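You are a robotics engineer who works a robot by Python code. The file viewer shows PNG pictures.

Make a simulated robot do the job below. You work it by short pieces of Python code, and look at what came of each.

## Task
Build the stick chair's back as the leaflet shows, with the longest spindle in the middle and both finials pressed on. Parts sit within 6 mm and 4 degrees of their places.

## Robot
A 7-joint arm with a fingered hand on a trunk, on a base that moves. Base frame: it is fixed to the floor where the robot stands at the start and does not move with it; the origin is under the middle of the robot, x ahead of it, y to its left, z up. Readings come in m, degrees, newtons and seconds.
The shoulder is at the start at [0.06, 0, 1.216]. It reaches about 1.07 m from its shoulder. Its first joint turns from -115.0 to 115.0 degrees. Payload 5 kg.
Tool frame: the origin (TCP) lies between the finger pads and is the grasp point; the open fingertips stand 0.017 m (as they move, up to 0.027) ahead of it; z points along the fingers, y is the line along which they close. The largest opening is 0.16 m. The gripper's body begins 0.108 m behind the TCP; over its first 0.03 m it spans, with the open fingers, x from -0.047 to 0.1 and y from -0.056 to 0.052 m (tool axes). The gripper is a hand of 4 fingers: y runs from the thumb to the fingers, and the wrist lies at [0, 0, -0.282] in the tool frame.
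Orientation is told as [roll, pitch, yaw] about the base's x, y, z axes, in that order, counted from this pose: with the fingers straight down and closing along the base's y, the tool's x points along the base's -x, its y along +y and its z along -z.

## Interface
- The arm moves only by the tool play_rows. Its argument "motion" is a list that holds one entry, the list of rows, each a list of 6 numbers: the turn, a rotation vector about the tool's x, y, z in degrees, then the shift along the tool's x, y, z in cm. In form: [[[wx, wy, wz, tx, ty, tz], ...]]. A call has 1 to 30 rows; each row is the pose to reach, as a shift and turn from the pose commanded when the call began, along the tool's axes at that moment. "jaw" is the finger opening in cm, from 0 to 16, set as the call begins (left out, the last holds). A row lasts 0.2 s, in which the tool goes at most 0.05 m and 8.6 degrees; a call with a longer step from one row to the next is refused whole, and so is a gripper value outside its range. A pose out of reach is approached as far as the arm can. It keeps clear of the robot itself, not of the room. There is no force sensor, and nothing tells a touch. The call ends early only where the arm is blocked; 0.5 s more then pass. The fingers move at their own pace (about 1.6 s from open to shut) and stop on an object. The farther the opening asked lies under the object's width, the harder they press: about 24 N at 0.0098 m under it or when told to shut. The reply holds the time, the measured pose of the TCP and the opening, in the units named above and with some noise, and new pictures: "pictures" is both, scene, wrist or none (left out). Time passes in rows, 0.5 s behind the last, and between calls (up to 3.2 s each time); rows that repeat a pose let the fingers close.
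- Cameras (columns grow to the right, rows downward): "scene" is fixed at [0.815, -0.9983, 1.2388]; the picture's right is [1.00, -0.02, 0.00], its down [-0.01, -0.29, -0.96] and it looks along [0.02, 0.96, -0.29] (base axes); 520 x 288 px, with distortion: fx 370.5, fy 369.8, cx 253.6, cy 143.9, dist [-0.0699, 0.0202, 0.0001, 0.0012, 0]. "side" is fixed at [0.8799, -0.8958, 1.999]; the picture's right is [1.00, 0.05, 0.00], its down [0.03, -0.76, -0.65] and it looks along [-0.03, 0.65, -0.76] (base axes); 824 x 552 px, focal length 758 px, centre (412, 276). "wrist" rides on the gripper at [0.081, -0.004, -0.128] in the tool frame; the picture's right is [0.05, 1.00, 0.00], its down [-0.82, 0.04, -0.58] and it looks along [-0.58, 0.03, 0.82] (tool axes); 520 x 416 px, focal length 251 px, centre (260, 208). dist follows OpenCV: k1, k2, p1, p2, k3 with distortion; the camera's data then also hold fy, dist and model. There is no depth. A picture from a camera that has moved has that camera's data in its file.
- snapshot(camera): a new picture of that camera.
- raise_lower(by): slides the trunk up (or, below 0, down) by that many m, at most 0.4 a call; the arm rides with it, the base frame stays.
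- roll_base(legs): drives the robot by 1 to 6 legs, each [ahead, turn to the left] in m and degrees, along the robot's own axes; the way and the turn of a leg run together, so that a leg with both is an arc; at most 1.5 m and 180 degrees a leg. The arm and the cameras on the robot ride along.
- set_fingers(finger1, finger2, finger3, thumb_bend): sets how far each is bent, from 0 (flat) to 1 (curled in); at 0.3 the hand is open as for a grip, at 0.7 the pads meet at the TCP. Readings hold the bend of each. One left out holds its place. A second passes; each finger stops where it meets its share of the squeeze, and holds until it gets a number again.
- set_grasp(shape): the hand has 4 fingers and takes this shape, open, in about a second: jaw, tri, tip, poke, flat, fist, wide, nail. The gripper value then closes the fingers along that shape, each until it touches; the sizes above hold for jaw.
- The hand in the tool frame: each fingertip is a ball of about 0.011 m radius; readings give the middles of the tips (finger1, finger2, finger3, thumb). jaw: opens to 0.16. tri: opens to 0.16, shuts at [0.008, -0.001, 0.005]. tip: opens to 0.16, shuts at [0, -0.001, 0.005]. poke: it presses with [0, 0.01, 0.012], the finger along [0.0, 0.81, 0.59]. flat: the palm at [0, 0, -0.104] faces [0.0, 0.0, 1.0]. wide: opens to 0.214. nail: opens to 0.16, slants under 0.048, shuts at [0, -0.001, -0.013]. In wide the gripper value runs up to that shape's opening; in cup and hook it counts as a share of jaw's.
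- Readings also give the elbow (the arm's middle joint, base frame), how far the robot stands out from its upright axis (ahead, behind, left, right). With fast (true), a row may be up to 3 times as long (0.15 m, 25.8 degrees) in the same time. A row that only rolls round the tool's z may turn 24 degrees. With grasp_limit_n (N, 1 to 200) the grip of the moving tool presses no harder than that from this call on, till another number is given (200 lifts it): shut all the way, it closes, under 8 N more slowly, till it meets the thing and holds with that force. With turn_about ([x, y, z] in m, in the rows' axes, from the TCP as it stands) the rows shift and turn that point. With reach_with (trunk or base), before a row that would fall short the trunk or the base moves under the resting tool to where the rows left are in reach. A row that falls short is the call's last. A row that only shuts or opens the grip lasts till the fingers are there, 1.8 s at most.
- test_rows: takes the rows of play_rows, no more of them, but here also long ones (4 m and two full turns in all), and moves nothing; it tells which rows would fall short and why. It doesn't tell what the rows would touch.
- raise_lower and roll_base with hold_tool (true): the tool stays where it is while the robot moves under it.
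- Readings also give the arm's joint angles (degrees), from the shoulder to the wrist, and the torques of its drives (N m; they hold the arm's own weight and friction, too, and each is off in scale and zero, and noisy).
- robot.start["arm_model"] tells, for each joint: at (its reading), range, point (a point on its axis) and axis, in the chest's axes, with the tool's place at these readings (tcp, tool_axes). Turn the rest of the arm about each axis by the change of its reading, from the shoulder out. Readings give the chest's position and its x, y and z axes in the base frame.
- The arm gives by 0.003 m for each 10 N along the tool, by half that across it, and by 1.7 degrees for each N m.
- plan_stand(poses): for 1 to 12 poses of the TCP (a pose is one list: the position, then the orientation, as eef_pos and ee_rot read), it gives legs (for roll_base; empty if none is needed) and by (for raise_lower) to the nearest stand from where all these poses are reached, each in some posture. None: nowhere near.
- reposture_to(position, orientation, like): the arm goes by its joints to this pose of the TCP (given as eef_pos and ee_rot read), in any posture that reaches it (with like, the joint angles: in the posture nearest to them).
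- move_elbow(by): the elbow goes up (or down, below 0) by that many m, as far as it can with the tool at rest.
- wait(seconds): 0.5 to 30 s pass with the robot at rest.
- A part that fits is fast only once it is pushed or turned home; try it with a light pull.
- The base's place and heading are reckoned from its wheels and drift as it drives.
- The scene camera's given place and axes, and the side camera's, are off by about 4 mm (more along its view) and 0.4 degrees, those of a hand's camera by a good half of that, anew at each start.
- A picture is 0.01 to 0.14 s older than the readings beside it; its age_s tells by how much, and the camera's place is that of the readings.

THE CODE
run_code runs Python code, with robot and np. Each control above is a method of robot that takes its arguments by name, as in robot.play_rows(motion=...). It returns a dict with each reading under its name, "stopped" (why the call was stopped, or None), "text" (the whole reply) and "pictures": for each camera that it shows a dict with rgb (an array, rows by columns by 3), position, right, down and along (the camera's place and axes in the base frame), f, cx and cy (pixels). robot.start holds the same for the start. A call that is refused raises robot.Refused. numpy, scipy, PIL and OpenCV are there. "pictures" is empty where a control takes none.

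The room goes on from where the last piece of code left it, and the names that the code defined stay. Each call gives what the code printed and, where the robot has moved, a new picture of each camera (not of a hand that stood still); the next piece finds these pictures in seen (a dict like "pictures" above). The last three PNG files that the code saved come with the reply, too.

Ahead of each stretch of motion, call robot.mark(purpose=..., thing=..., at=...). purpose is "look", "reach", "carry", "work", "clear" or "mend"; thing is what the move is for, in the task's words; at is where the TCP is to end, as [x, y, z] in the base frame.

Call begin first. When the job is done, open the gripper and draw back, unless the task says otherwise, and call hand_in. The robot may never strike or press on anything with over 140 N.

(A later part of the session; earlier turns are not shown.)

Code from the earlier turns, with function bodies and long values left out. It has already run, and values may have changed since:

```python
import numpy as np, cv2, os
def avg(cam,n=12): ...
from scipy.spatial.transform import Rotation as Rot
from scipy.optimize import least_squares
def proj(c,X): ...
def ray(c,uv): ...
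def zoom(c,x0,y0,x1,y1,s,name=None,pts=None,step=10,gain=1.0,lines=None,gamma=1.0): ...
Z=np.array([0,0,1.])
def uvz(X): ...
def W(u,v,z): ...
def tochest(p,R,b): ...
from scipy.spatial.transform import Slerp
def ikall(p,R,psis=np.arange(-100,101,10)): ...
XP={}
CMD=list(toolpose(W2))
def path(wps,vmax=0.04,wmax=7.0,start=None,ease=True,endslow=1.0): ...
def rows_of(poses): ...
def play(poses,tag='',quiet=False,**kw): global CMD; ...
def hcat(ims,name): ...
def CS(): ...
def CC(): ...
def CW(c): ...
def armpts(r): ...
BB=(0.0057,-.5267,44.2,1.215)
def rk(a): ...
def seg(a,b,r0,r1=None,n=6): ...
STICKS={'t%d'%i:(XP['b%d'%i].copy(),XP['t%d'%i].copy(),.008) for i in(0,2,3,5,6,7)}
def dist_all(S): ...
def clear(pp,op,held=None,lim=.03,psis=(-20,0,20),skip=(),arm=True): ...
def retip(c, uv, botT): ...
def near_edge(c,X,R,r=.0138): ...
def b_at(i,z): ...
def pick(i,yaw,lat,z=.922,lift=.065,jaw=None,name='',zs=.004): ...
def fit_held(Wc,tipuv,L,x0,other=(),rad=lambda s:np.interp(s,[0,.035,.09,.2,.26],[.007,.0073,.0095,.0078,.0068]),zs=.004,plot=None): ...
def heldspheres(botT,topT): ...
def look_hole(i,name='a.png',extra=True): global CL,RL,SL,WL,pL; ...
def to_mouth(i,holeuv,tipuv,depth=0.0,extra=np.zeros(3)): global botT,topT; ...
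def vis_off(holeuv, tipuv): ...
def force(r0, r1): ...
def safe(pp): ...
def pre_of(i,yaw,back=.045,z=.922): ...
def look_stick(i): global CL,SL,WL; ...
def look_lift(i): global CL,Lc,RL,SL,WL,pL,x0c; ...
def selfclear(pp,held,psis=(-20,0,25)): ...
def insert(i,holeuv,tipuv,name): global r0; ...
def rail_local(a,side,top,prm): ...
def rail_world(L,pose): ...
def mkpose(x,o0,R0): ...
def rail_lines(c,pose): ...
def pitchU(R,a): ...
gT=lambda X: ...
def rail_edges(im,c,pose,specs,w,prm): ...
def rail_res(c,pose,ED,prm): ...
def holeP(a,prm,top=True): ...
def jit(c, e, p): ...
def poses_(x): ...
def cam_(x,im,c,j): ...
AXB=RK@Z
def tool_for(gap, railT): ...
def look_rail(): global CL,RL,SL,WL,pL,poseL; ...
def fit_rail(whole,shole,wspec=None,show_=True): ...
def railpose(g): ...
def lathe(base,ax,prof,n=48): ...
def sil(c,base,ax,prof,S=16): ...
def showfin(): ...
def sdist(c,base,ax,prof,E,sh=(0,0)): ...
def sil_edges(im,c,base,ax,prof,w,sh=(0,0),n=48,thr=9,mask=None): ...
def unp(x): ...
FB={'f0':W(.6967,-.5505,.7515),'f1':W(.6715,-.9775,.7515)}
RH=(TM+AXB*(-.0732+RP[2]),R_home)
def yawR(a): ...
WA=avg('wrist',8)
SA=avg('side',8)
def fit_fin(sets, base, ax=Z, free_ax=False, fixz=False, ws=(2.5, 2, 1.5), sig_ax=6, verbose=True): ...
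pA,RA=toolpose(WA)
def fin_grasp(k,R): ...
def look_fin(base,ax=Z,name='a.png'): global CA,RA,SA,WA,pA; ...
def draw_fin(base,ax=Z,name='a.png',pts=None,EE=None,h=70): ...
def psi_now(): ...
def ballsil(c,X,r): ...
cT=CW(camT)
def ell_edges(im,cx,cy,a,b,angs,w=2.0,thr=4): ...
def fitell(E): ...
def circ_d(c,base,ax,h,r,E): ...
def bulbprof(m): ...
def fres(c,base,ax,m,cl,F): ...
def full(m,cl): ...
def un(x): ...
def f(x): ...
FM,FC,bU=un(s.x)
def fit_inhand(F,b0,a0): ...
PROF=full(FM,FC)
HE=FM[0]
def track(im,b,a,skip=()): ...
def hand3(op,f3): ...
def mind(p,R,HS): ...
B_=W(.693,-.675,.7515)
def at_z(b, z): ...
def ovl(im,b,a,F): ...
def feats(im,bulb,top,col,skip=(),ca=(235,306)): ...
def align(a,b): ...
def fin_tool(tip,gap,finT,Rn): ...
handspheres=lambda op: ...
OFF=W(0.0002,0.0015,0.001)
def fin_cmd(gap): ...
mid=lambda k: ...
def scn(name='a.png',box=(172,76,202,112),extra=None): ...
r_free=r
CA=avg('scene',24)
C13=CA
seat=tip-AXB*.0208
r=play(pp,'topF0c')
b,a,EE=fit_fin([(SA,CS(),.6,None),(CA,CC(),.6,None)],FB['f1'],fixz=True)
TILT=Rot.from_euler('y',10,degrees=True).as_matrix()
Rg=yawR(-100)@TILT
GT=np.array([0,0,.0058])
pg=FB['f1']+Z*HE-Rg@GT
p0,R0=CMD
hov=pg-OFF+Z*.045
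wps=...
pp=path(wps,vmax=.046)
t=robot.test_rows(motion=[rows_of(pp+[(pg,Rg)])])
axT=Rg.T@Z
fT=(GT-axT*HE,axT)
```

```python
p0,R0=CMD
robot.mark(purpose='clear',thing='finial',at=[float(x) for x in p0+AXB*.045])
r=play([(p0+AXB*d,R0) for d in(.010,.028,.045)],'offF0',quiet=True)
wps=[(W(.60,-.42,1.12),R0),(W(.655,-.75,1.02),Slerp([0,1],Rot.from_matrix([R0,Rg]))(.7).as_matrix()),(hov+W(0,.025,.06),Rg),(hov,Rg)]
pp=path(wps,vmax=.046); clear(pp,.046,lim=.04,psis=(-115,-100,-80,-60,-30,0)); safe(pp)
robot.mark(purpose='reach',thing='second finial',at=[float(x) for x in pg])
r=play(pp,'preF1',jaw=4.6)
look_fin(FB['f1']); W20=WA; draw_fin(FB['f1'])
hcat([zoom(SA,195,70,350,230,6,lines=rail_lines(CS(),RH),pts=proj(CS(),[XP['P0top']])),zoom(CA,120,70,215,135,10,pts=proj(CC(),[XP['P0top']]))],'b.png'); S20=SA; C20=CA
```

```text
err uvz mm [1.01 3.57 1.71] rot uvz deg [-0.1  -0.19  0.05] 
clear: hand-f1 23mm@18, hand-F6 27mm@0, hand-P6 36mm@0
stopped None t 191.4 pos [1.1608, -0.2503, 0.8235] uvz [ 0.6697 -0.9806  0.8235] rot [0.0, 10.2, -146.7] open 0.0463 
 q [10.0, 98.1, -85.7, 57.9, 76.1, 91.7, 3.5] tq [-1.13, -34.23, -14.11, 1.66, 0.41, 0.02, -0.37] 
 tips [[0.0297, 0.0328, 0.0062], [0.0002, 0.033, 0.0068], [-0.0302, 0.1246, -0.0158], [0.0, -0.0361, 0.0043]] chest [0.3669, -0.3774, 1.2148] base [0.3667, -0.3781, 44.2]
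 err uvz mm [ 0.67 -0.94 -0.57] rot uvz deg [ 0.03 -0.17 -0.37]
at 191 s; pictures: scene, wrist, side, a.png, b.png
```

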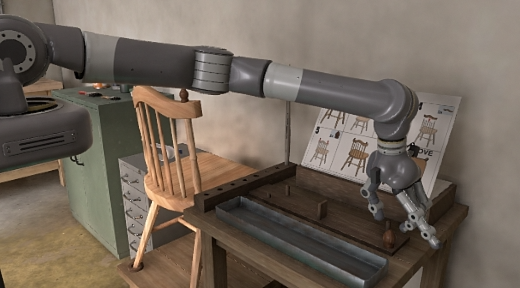

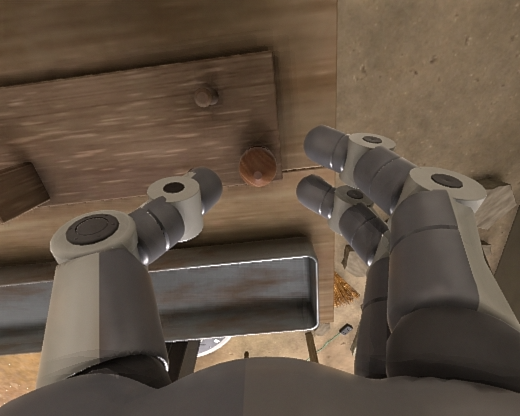

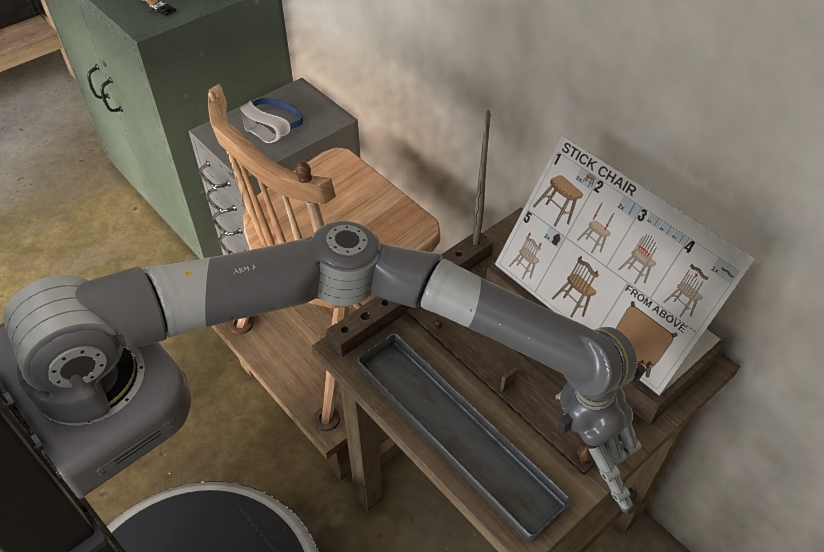

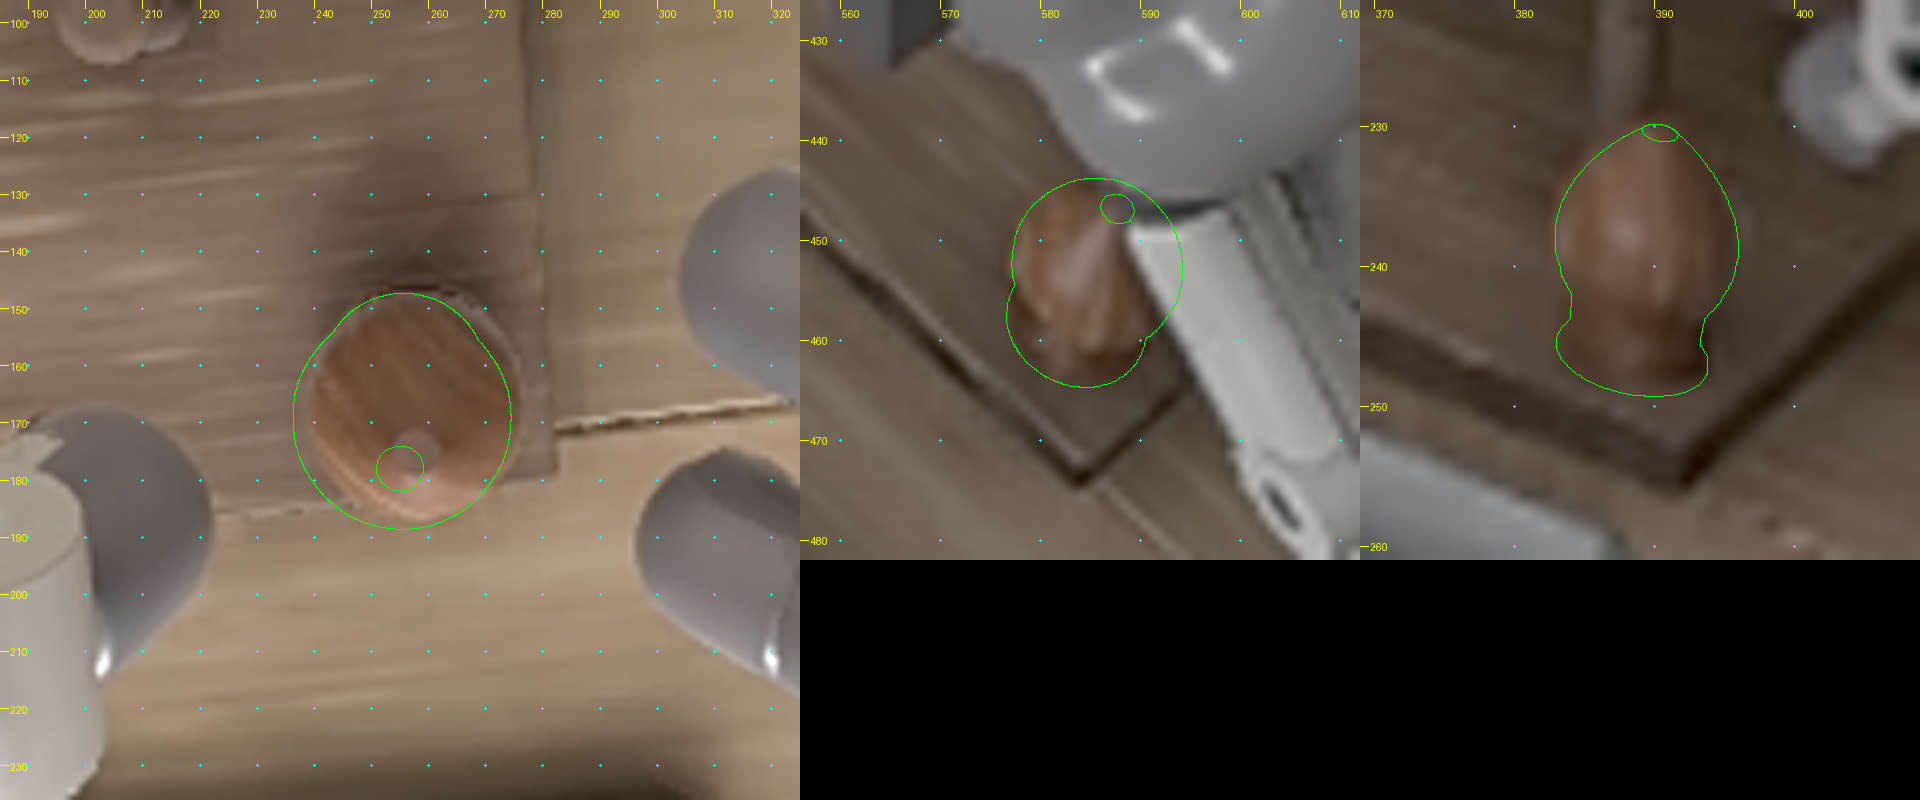

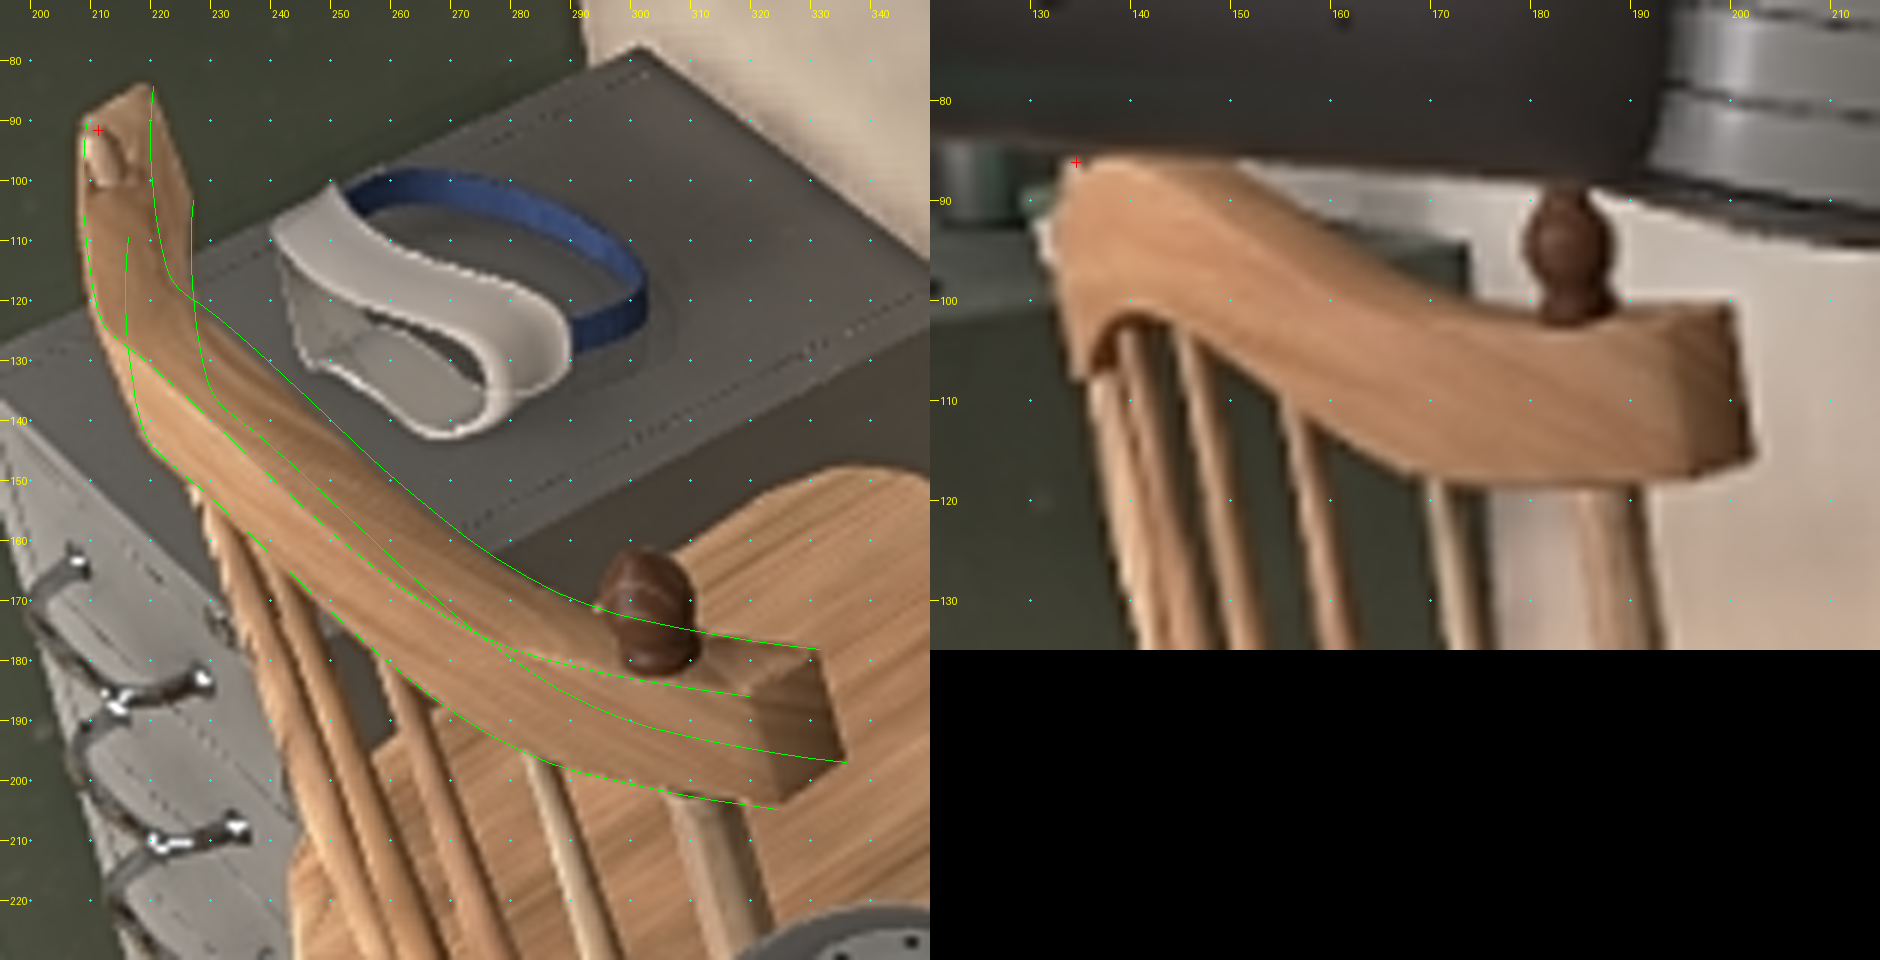

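```python
def bulb_from_top(px,pA,RA,ztop=.7515+.0435):
    d=ray(cT,px); up=RA.T@Z; o=cT['position']; s=((ztop-pA[2])-o@up)/(d@up); return o+d*s-up*(.0435-HE)
F20=feats(W20,(257.8,167,18.5,19.5),(258,175.2,4.1,3.9),(257.8,160,14,14)); upT2=RA.T@Z
tc=fitell(F20[1])[:2]; bc=bulb_from_top(tc,pA,RA); print(tc,bc*1000, 'TCP z',pA[2],CMD[0][2])
p0,R0=CMD; dT=bc-np.array([0,.0009,.0055]); dW=R0@dT; print(uvz(dW)*1000)
hor=dW*[1,1,0]
pp=[(p0+hor*k+Z*dW[2]*m,R0) for k,m in((.6,.18),(1,.52),(1,.85),(1,1))]
safe(pp); r=play(pp,'inF1'); look_fin(FB['f1']); W21=WA
upT2=RA.T@Z; bexp=np.array([0,.0009,.0055])-upT2*HE
zoom(W21,200,140,320,240,8,'a.png',gamma=.7,lines=[sil(cT,bexp,upT2,PROF),proj(cT,lathe(bexp,upT2,PROF)[-1])])
```

```text
(257.912841796875, 175.35183715820312) [-6.3907 -0.337  48.7802] TCP z 0.8230590720006836 0.8236290283674059
[  1.4181   1.006  -43.7324]
stopped None t 192.5 pos [1.1601, -0.2472, 0.7794] uvz [ 0.6713 -0.9779  0.7794] rot [0.0, 10.2, -146.7] open 0.0463 
 q [11.1, 102.0, -85.6, 54.6, 80.2, 87.9, 6.4] tq [-1.1, -35.12, -13.52, 2.2, 0.39, 0.0, -0.37] 
 tips [[0.0297, 0.0328, 0.0062], [0.0002, 0.033, 0.0068], [-0.0302, 0.1246, -0.0158], [0.0, -0.0361, 0.0043]] chest [0.3658, -0.377, 1.2189] base [0.3667, -0.378, 44.2]
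 err uvz mm [0.19 1.32 0.07] rot uvz deg [-0.14 -0.15 -0.21]
at 193 s; pictures: scene, wrist, side, a.png
```

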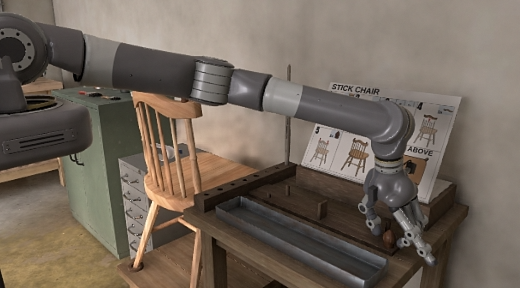

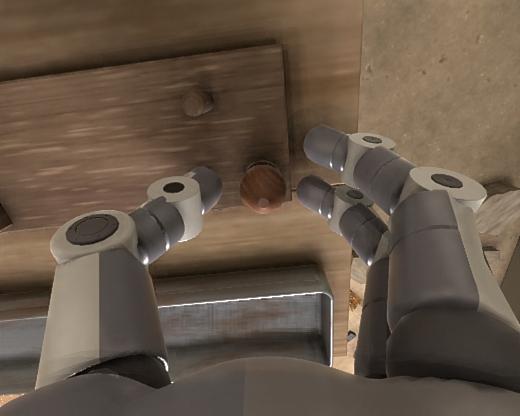

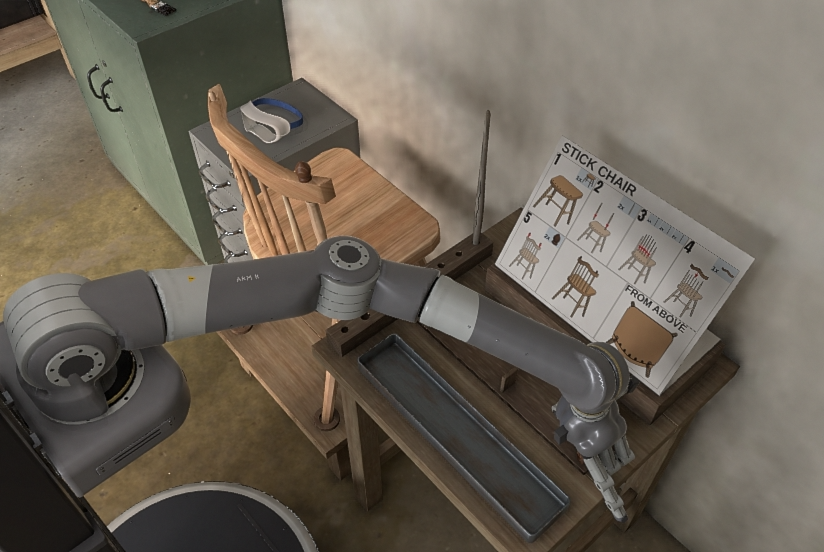

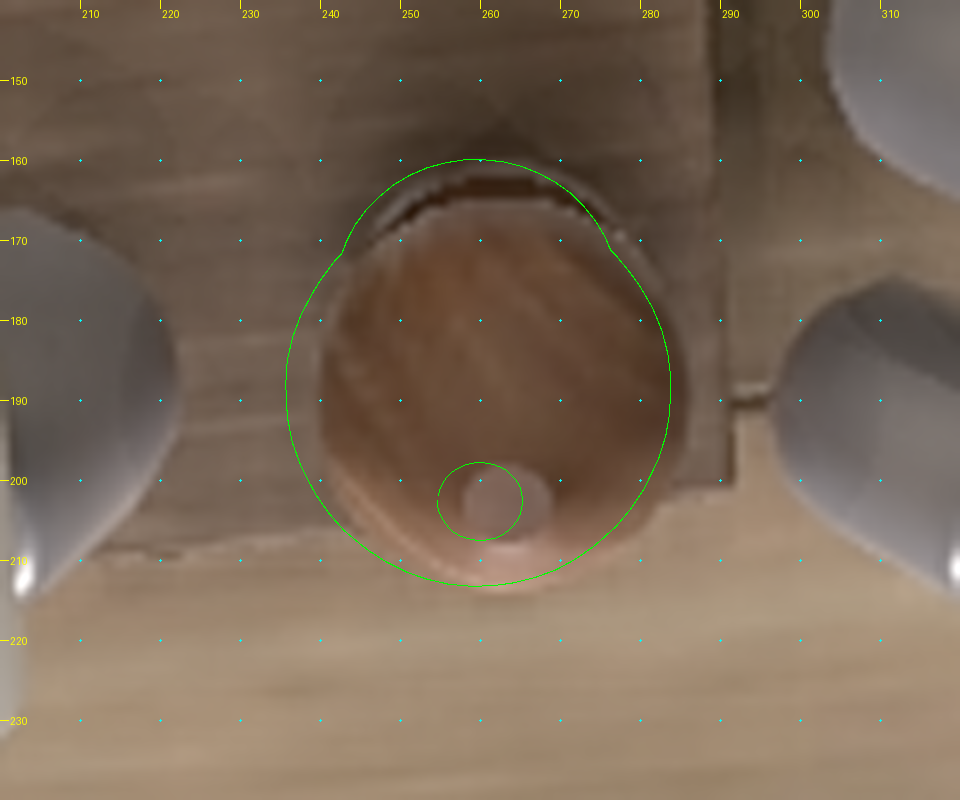

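```python
p0,R0=CMD; pt=p0+R0@np.array([-.0002,.002,0])
r=play([(pt,R0)]*5,'closeF1',jaw=0,grasp_limit_n=7.5); print(r['bend']); look_fin(FB['f1']); W22=WA; r_cl=r
zoom(W22,200,140,320,240,8,'a.png',gamma=.7,lines=[sil(cT,bexp,upT2,PROF),proj(cT,lathe(bexp,upT2,PROF)[-1])])
```

```text
stopped None t 194.0 pos [1.1598, -0.2492, 0.7806] uvz [ 0.6698 -0.9791  0.7806] rot [0.0, 10.2, -146.7] open 0.0232 
 q [11.1, 102.0, -85.5, 54.7, 80.3, 87.9, 6.2] tq [-0.41, -34.15, -13.63, 1.62, 0.34, 0.05, -0.26] 
 tips [[0.03, 0.0148, 0.0053], [0.0, 0.0273, 0.0057], [-0.0302, 0.1246, -0.0158], [-0.0003, -0.0254, 0.0039]] chest [0.3658, -0.3771, 1.2189] base [0.3667, -0.378, 44.2]
 err uvz mm [0.31 2.83 1.27] rot uvz deg [-0.07 -0.19 -0.32] 
[0.68, 0.62, 0.01, 0.63]
at 194 s; pictures: scene, wrist, side, a.png
```

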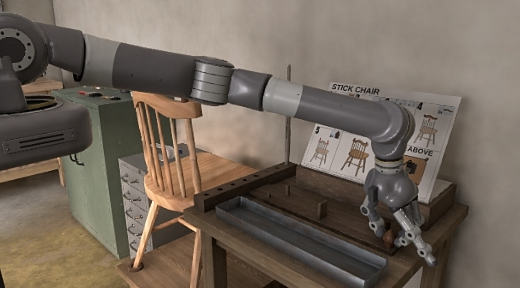

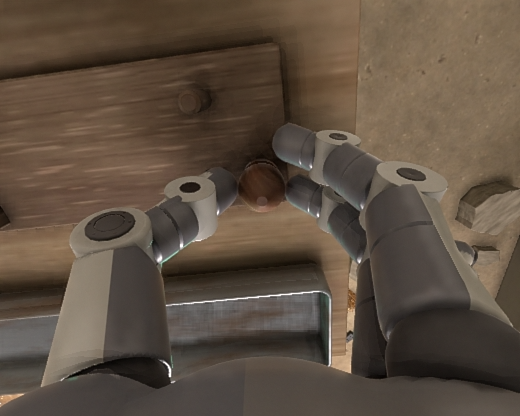

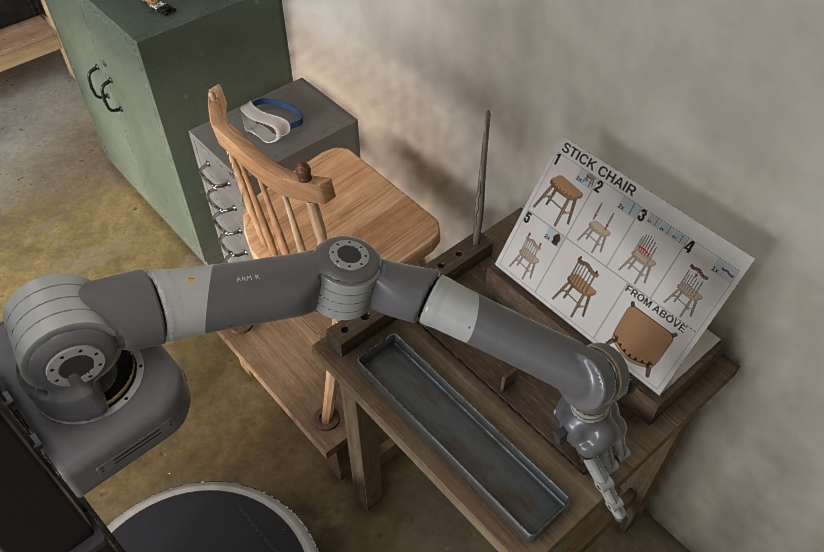

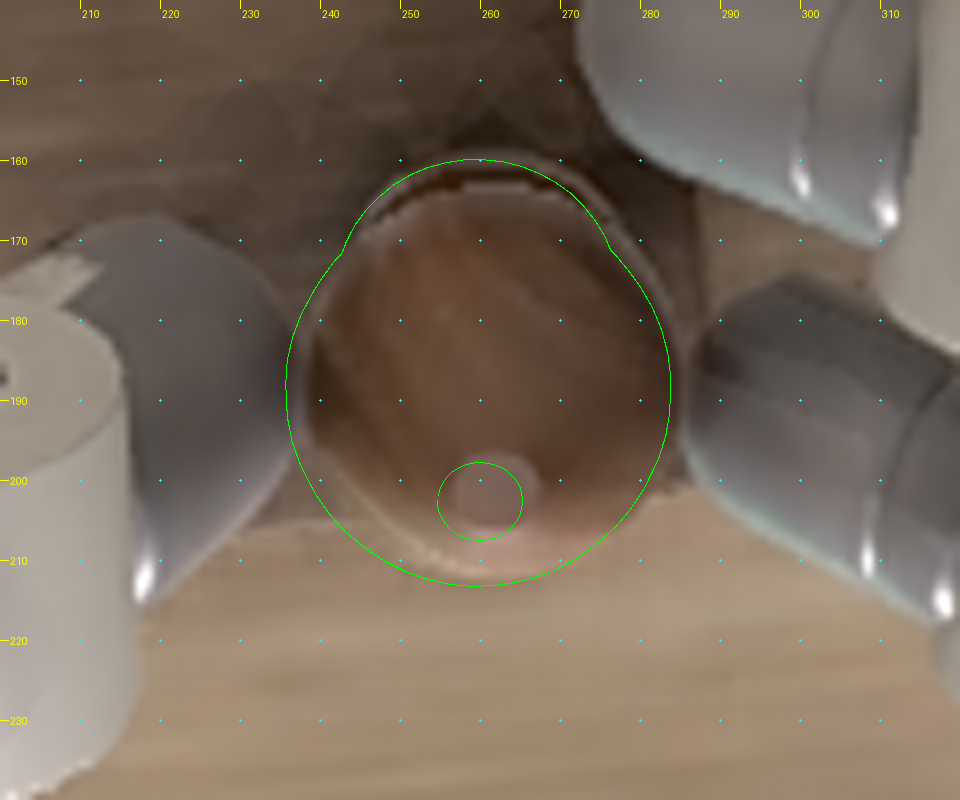

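```python
p0,R0=CMD
robot.mark(purpose='carry',thing='second finial',at=[float(x) for x in XP['P0top']+AXB*.005])
pp=[(p0+Z*d,R0) for d in(0,0,.001,.005,.014,.028,.042,.05)]
safe(pp); r=play(pp,'liftF1'); print(r['bend']); look_fin(FB['f1']); W23=WA
zoom(W23,200,140,320,240,8,'a.png',gamma=.7,lines=[sil(cT,bexp,upT2,PROF),proj(cT,lathe(bexp,upT2,PROF)[-1])])
```

```text
stopped None t 196.1 pos [1.1609, -0.2477, 0.8306] uvz [ 0.6716 -0.9788  0.8306] rot [0.0, 10.2, -146.7] open 0.0141 
 q [9.7, 98.6, -87.0, 58.0, 76.8, 92.5, 3.5] tq [-0.3, -34.49, -13.94, 1.45, 0.39, 0.05, -0.34] 
 tips [[0.03, 0.002, 0.0041], [0.0001, 0.0244, 0.0069], [-0.0304, 0.098, 0.0032], [-0.0001, -0.0224, 0.0046]] chest [0.3664, -0.3774, 1.2209] base [0.3667, -0.378, 44.2]
 err uvz mm [0.83 3.23 0.66] rot uvz deg [-0.11 -0.09 -0.29] 
[0.73, 0.63, 0.24, 0.65]
at 196 s; pictures: scene, wrist, side, a.png
```

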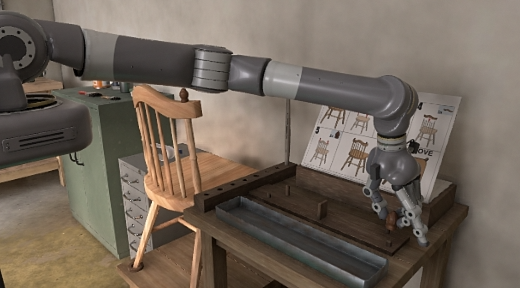

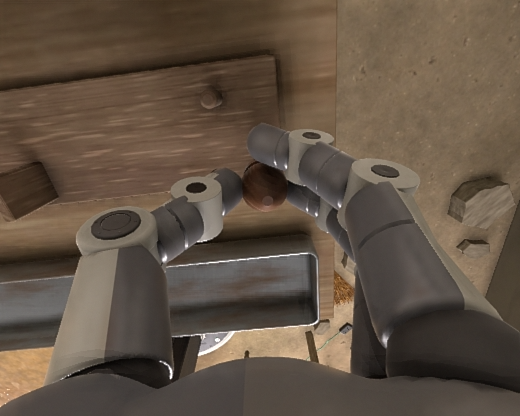

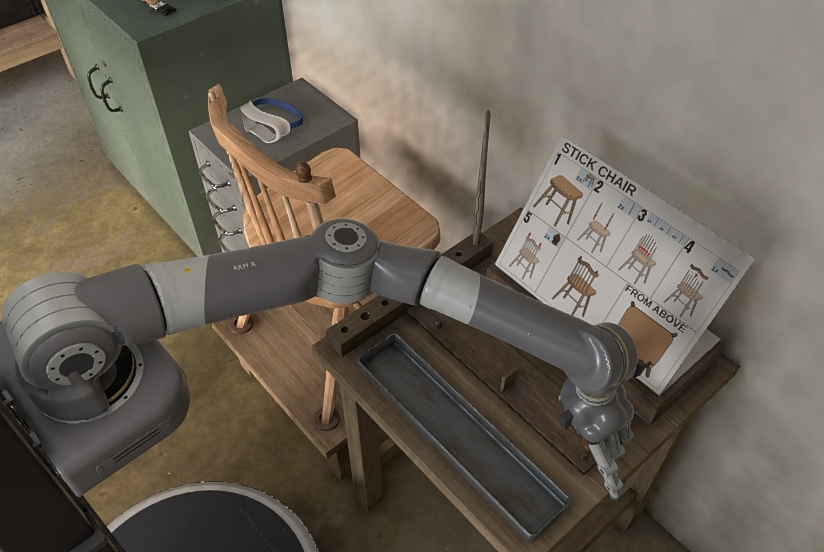

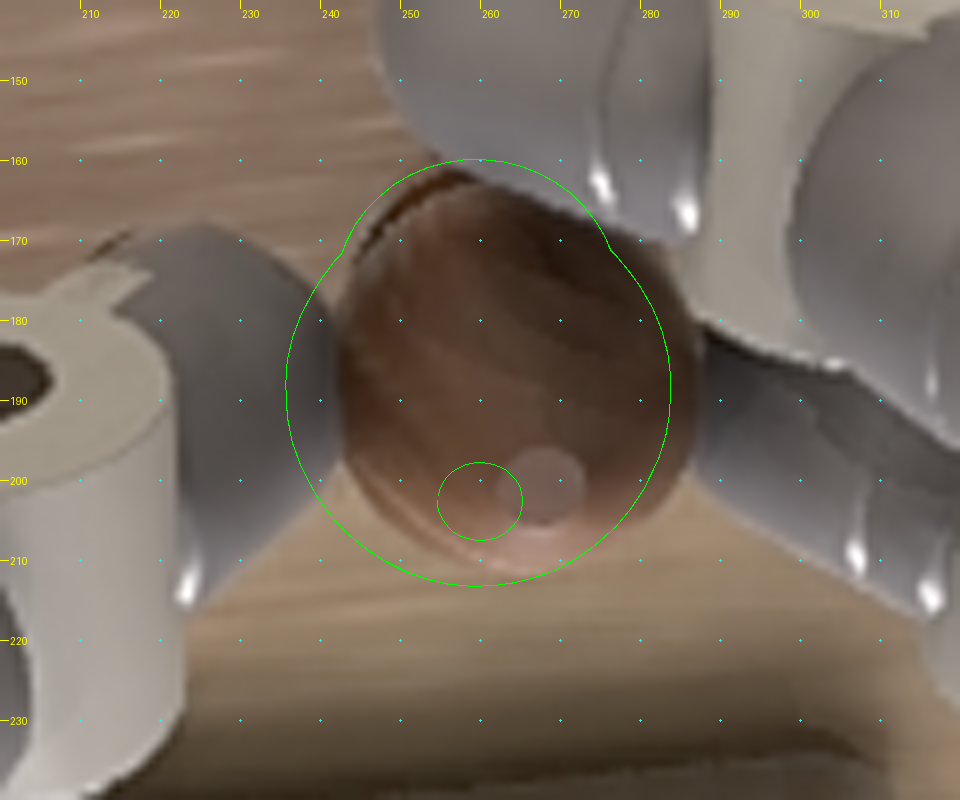

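```python
SK3=((0,20),(250,360),(160,200))
F23=feats(W23,(264.8,186.9,23.4,24.6),(267.6,200.8,5.5,4.9),(261.5,177,18,18),SK3,(205,245)); b23,a23=fit_inhand(F23,bexp+[0,.002,0],upT2); ovl(W23,b23,a23,F23).save('a.png')
finT=(b23,a23); STICKS.pop('f1',None)
ph,Rh=fin_tool(XP['P0top'],.030,finT,yawR(-55)@TILT); ph2=ph-OFF+Rh[:,1]*.022; print(uvz(ph2),uvz(Rh[:,2]))
p0,R0=CMD; sl=Slerp([0,1],Rot.from_matrix([R0,Rh]))
wps=[(W(.672,-.93,.92),sl(.05).as_matrix()),(W(.675,-.66,1.08),sl(.35).as_matrix()),(W(.66,-.34,1.145),sl(.7).as_matrix()),(W(.62,-.09,1.13),Rh),(ph2,Rh)]
pp=path(wps,vmax=.047); print(len(pp)); held=np.array([[*(b23+a23*HE),.015],[*(b23+a23*.008),.0135]])
clear(pp,.03,held=held,lim=.06,psis=(-115,-100,-85,-70)); print(robot.test_rows(motion=[rows_of(pp+[(ph-AXB*.07,Rh)])])['text'][:200])
ct=proj(cT,[Rh.T@(XP['P0top']-ph2-OFF)]); print(ct)
```

```text
bulb [1.2 3.8 5.6] base [-2.8  2.5 27.6] tilt x,y deg [10.3  3.3] sd [0.52 0.07 0.74 0.28 0.31] [np.float64(0.45), np.float64(0.15), np.float64(0.32)]
[ 0.5869 -0.0006  1.1047] [ 0.2783  0.0559 -0.9589]
26
clear: held-P0 14mm@25, hand-P0 23mm@25, held-rl9 42mm@25, held-rl8 42mm@25, held-peg1 51mm@0, hand-peg1 51mm@0, held-plate 51mm@0, held-rl7 52mm@25, hand-tray 53mm@0, hand-rl9 54mm@25, hand-rl8 55mm@25
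every row is in reach
fingertips at the last pose, as now bent (base frame): [[0.416, 0.443, 1.038], [0.434, 0.411, 1.03], [0.499, 0.366, 1.034], [0.388, 0.42, 1.027]]
[[231.9305 163.0055]]
at 196 s; pictures: scene, wrist, side, a.png
```

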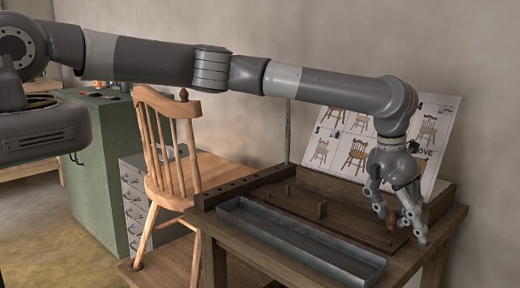

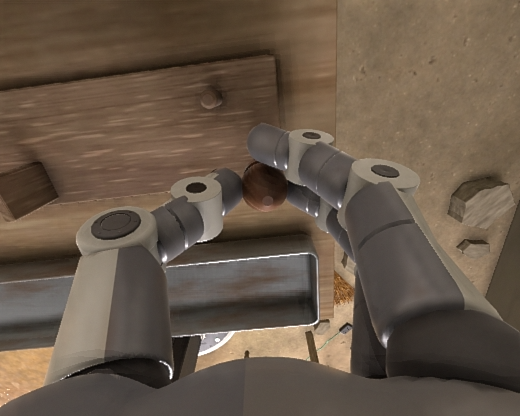

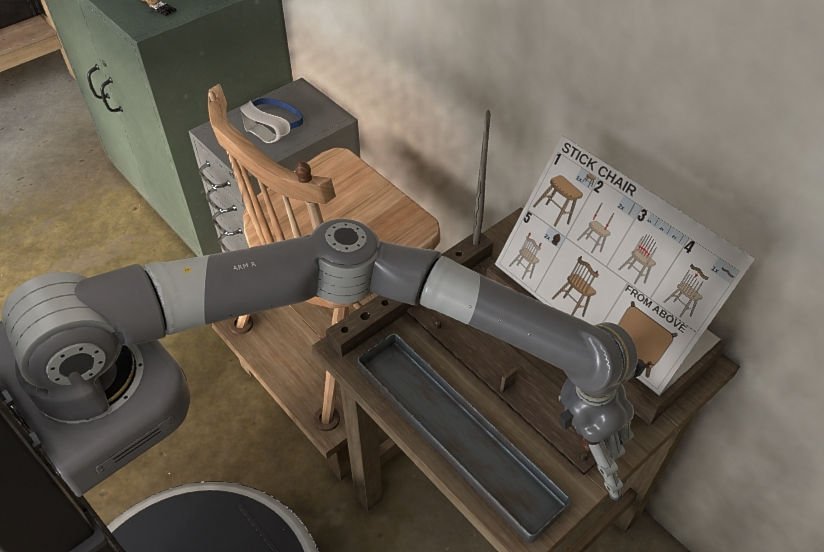

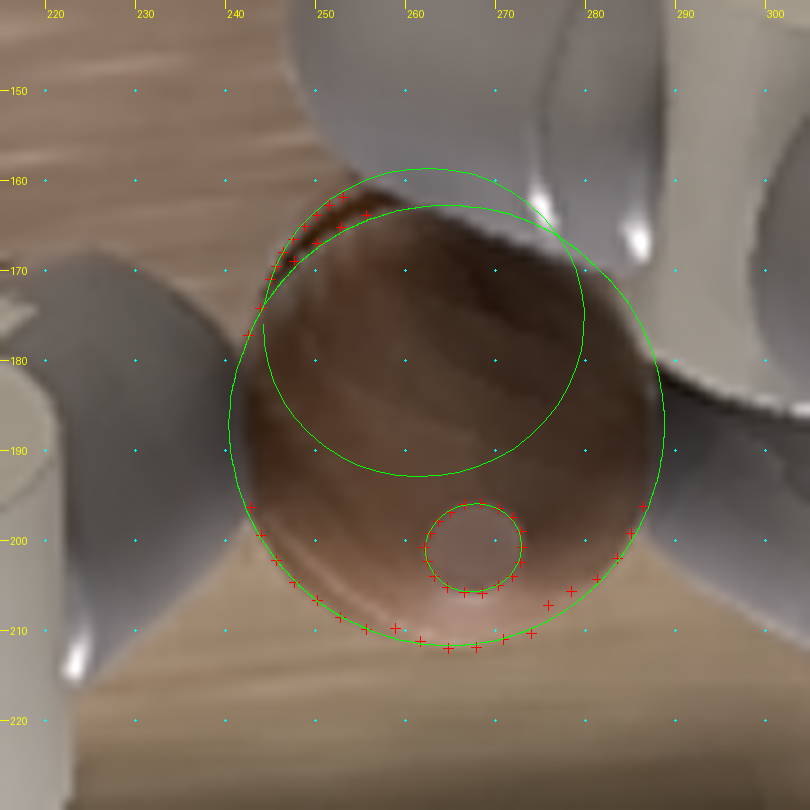

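```python
ph2=ph2-Rh[:,0]*.005
wps[-1]=(ph2,Rh); pp=path(wps,vmax=.047); safe(pp)
r=play(pp,'hovF1'); print(r['bend'],uvz(np.array(r['elbow']))); r_h=r
look_fin(B_); W24=WA
draw_fin(pA+RA@finT[0],RA@finT[1],pts=[XP['P0top']])
c=CW(WA); u,v=proj(c,[XP['P0top']])[0]
hcat([zoom(WA,u-22,v-26,u+22,v+18,20,step=5),zoom(WA,u-22,v-26,u+22,v+18,20,step=5,lines=[proj(c,R_) for R_ in lathe(XP['P0top'],AXB,[(0,.003),(-.0195,.0075)])])],'c.png')
```

```text
stopped None t 201.8 pos [0.4246, 0.3999, 1.1013] uvz [ 0.5833 -0.0022  1.1013] rot [7.0, 14.8, -100.1] open 0.0141 
 q [-80.9, 91.1, -113.8, 69.0, 59.5, 117.1, 29.8] tq [-0.58, -33.18, -14.64, 3.21, 0.07, -0.34, -0.35] 
 tips [[0.03, 0.002, 0.0041], [0.0001, 0.0244, 0.0069], [-0.0297, 0.0954, 0.0047], [-0.0001, -0.0224, 0.0046]] chest [0.3657, -0.3786, 1.2269] base [0.3667, -0.378, 44.2]
 err uvz mm [-0.89  2.06 -0.87] rot uvz deg [-0.29  0.05 -0.11] 
[0.73, 0.63, 0.27, 0.65] [ 0.1589 -0.1461  1.2342]
at 202 s; pictures: scene, wrist, side, a.png, c.png
```

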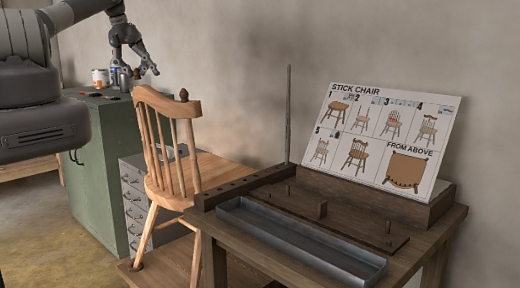

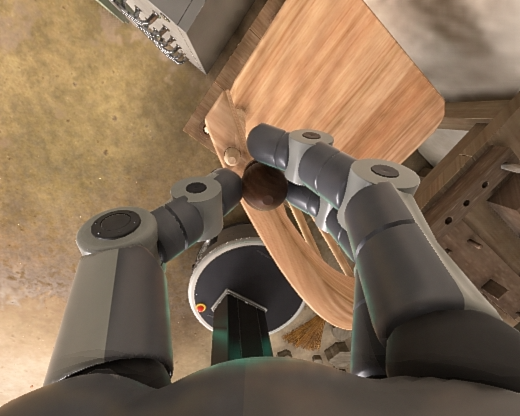

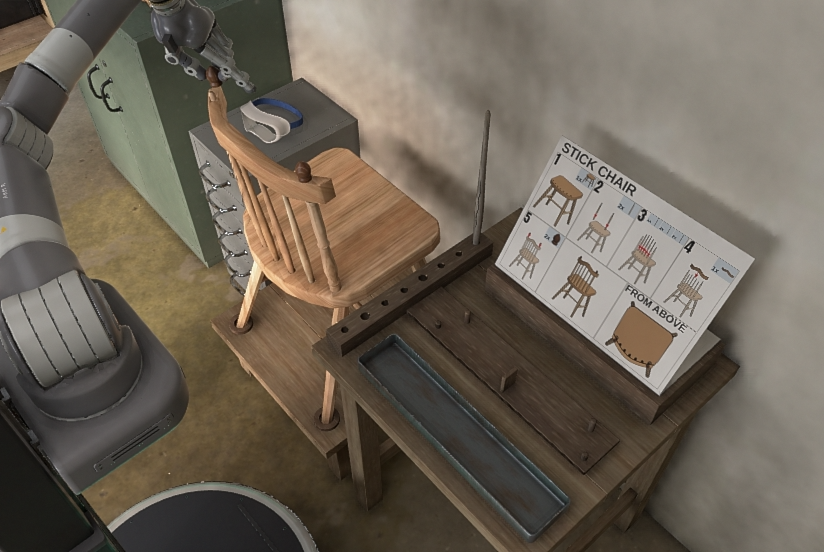

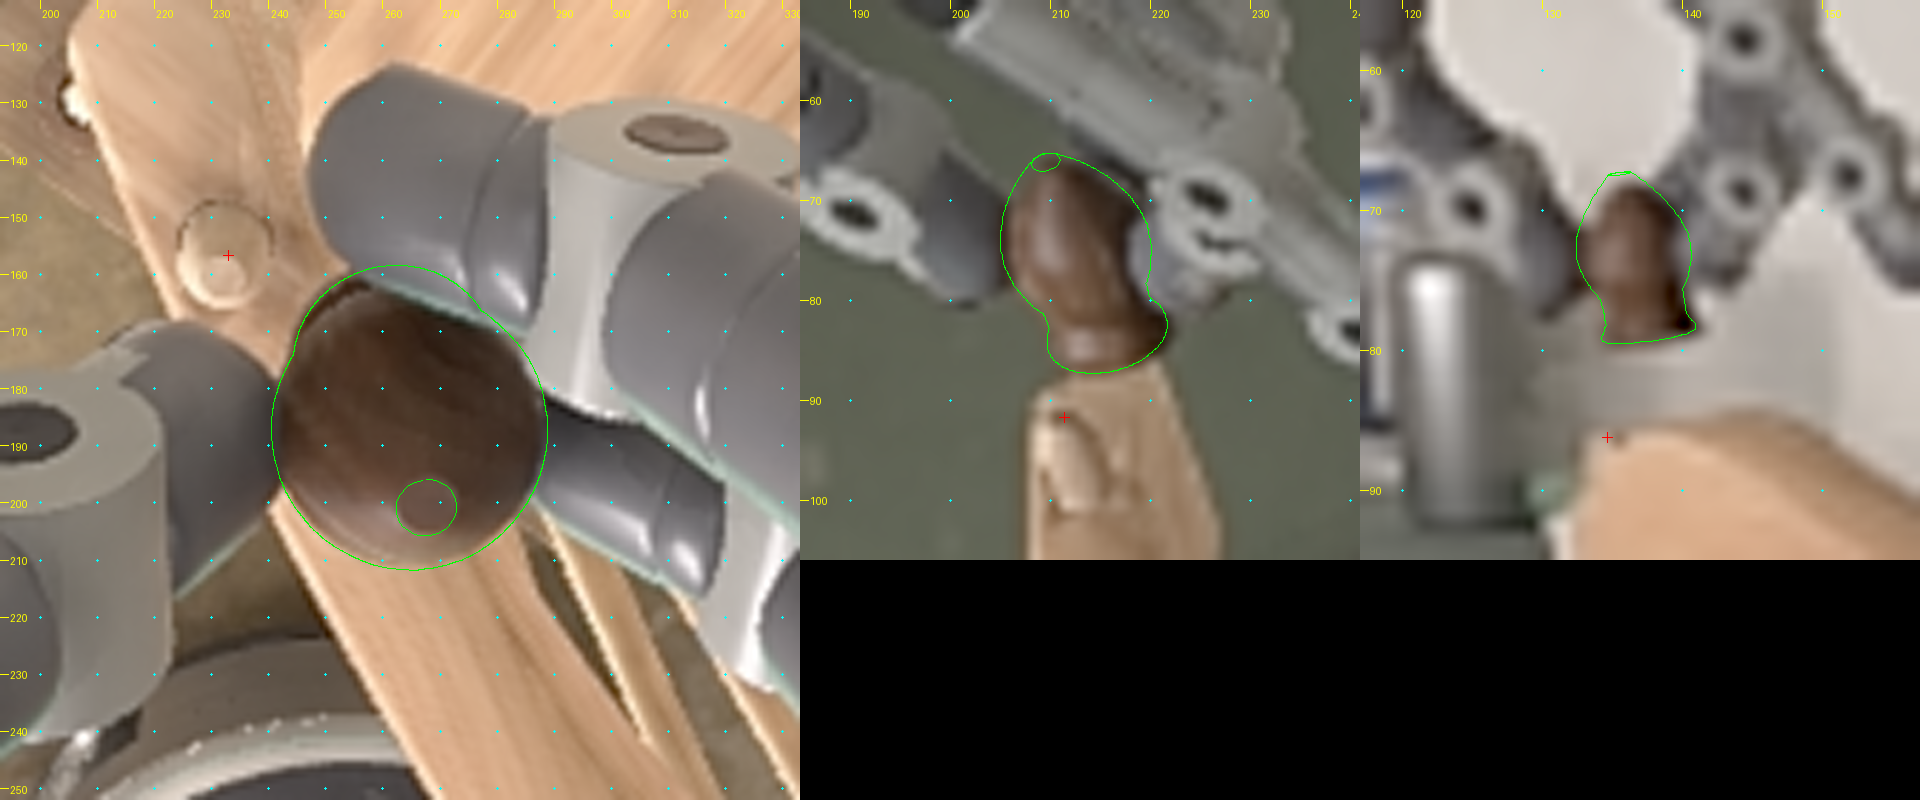

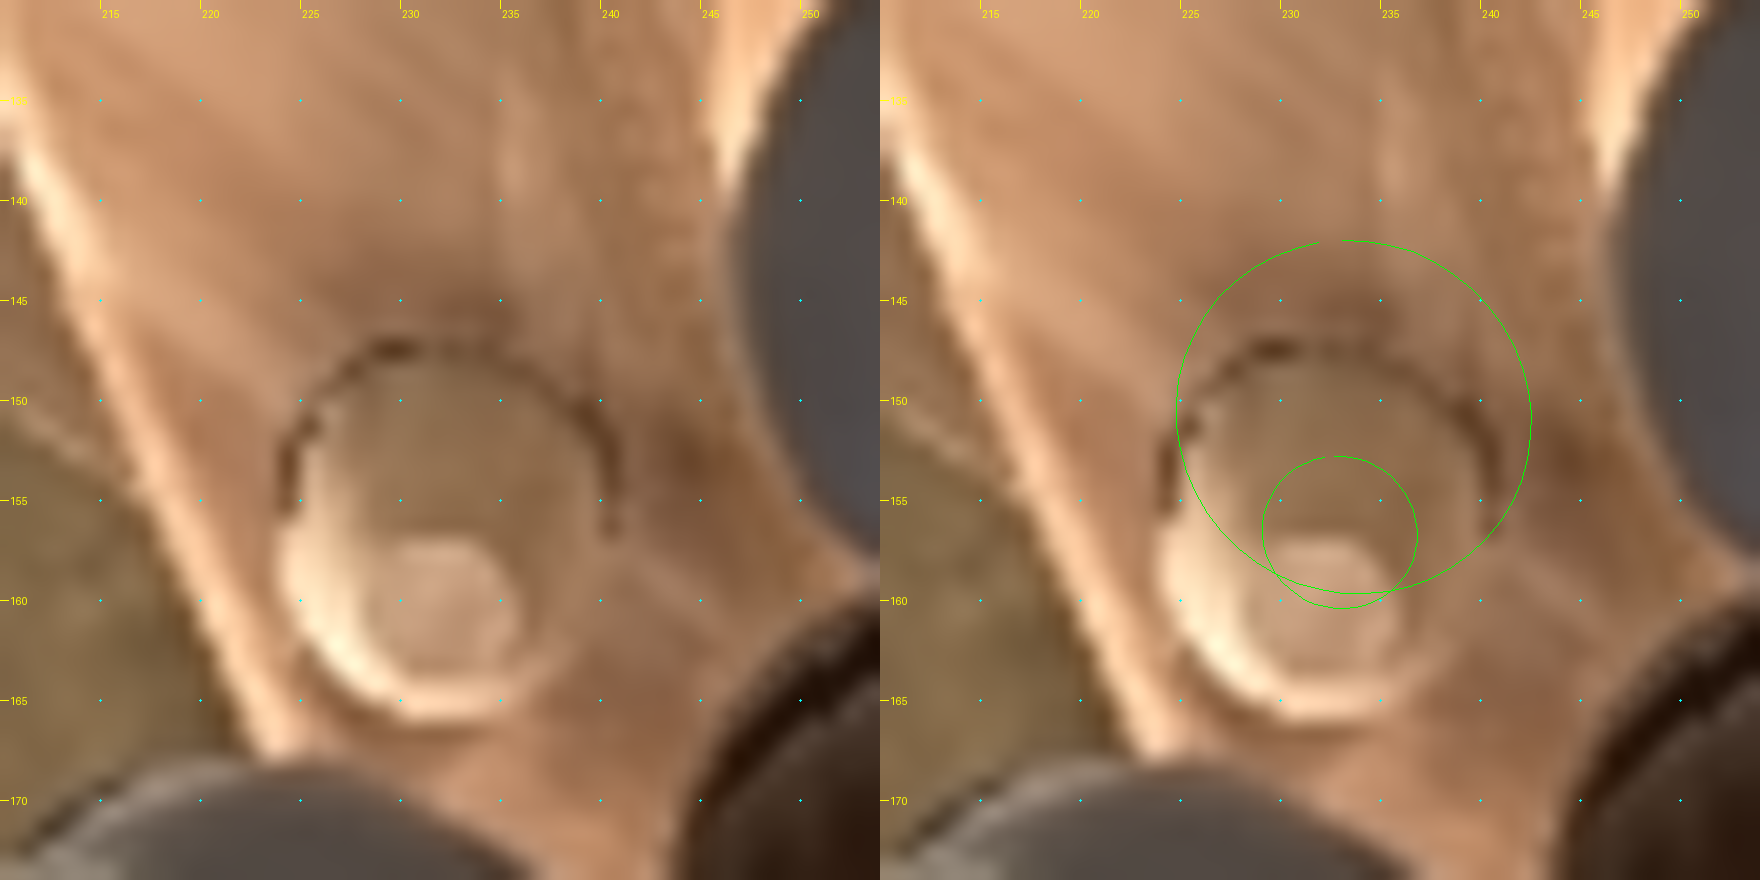

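```python
F24=feats(W24,(264.6,186.9,23.4,24.6),(267.4,200.8,5.5,4.9),(261.5,177,18,18),SK3,(205,245)); b24,a24=fit_inhand(F24,b23,a23)
SA=avg('side',16); CA=avg('scene',24)
bw,aw=pA+RA@b24,RA@a24
ES=sil_edges(SA,CS(),bw,aw,PROF,1.6,n=64,mask=lambda L:(L[:,1]>79.5)|((L[:,1]<70)&(L[:,0]<211)))
EC=sil_edges(CA,CC(),bw,aw,PROF,1.3,n=64,mask=lambda L:(L[:,1]>76)|((L[:,1]<70)&(L[:,0]<138)))
TP=[(-.0195,.0065),(-.010,.0065),(0,.003)]
ET=sil_edges(SA,CS(),XP['P0top']+W(-.001,0,0),AXB,TP,1.3,n=40,thr=4)
c0=CW(W24)
def un(x): 
    a=a24+np.radians([x[3],x[4],0]); a/=np.linalg.norm(a); b=b24+a24*HE+x[:3]*1e-3-a*HE; return b,a,XP['P0top']+W(*x[5:8])*1e-3,W(*x[8:11])*1e-3
def f(x):
    b,a,t,e=un(x); tT=RA.T@(t-pA-e)
    return np.concatenate([np.concatenate(fres(cT,b,a,FM,FC,F24))/.8,sdist(CS(),pA+e+RA@b,RA@a,PROF,ES)/.8,sdist(CC(),pA+e+RA@b,RA@a,PROF,EC)/.6,sdist(CS(),t,AXB,TP,ET)/.9,
       (proj(cT,[tT])[0]-(232.2,160.4))/.3,x[5:8]/[1.5,2,1],x[8:11]/2])
s=least_squares(f,np.zeros(11)+1e-3,loss='soft_l1'); bJ,aJ,tJ,eJ=un(s.x); print(s.x.round(1),np.sqrt(np.diag(np.linalg.inv(s.jac.T@s.jac))).round(1))
tT=RA.T@(tJ-pA-eJ); print('finial base',bJ*1000,'tip in tool',tT*1000,'old',RA.T@(XP['P0top']-pA)*1000)
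hcat([zoom(SA,196,60,232,106,20,gamma=.7,lines=[sil(CS(),pA+eJ+RA@bJ,RA@aJ,PROF),sil(CS(),tJ,AXB,TP)],pts=np.r_[ES,ET]),zoom(CA,124,63,150,92,30,gamma=.7,lines=[sil(CC(),pA+eJ+RA@bJ,RA@aJ,PROF),sil(CC(),tJ,AXB,TP)],pts=EC)],'a.png')
```

```text
bulb [1.6 3.7 5.8] base [-2.4  2.2 27.8] tilt x,y deg [10.2  3.8] sd [0.37 0.06 0.51 0.26 0.25] [np.float64(0.22), np.float64(0.17), np.float64(0.38)]
[-0.1  0.   0.2 -0.  -0.  -1.1 -0.2  0.7  1.4  0.7 -1.5] [0.7 0.1 1.  0.5 0.5 0.5 0.8 0.7 0.5 0.8 1.2]
finial base [-2.4976  2.1965 27.9485] tip in tool [ -3.8549 -20.5118  52.6585] old [ -1.9835 -20.1011  55.467 ]
at 202 s; pictures: a.png
```

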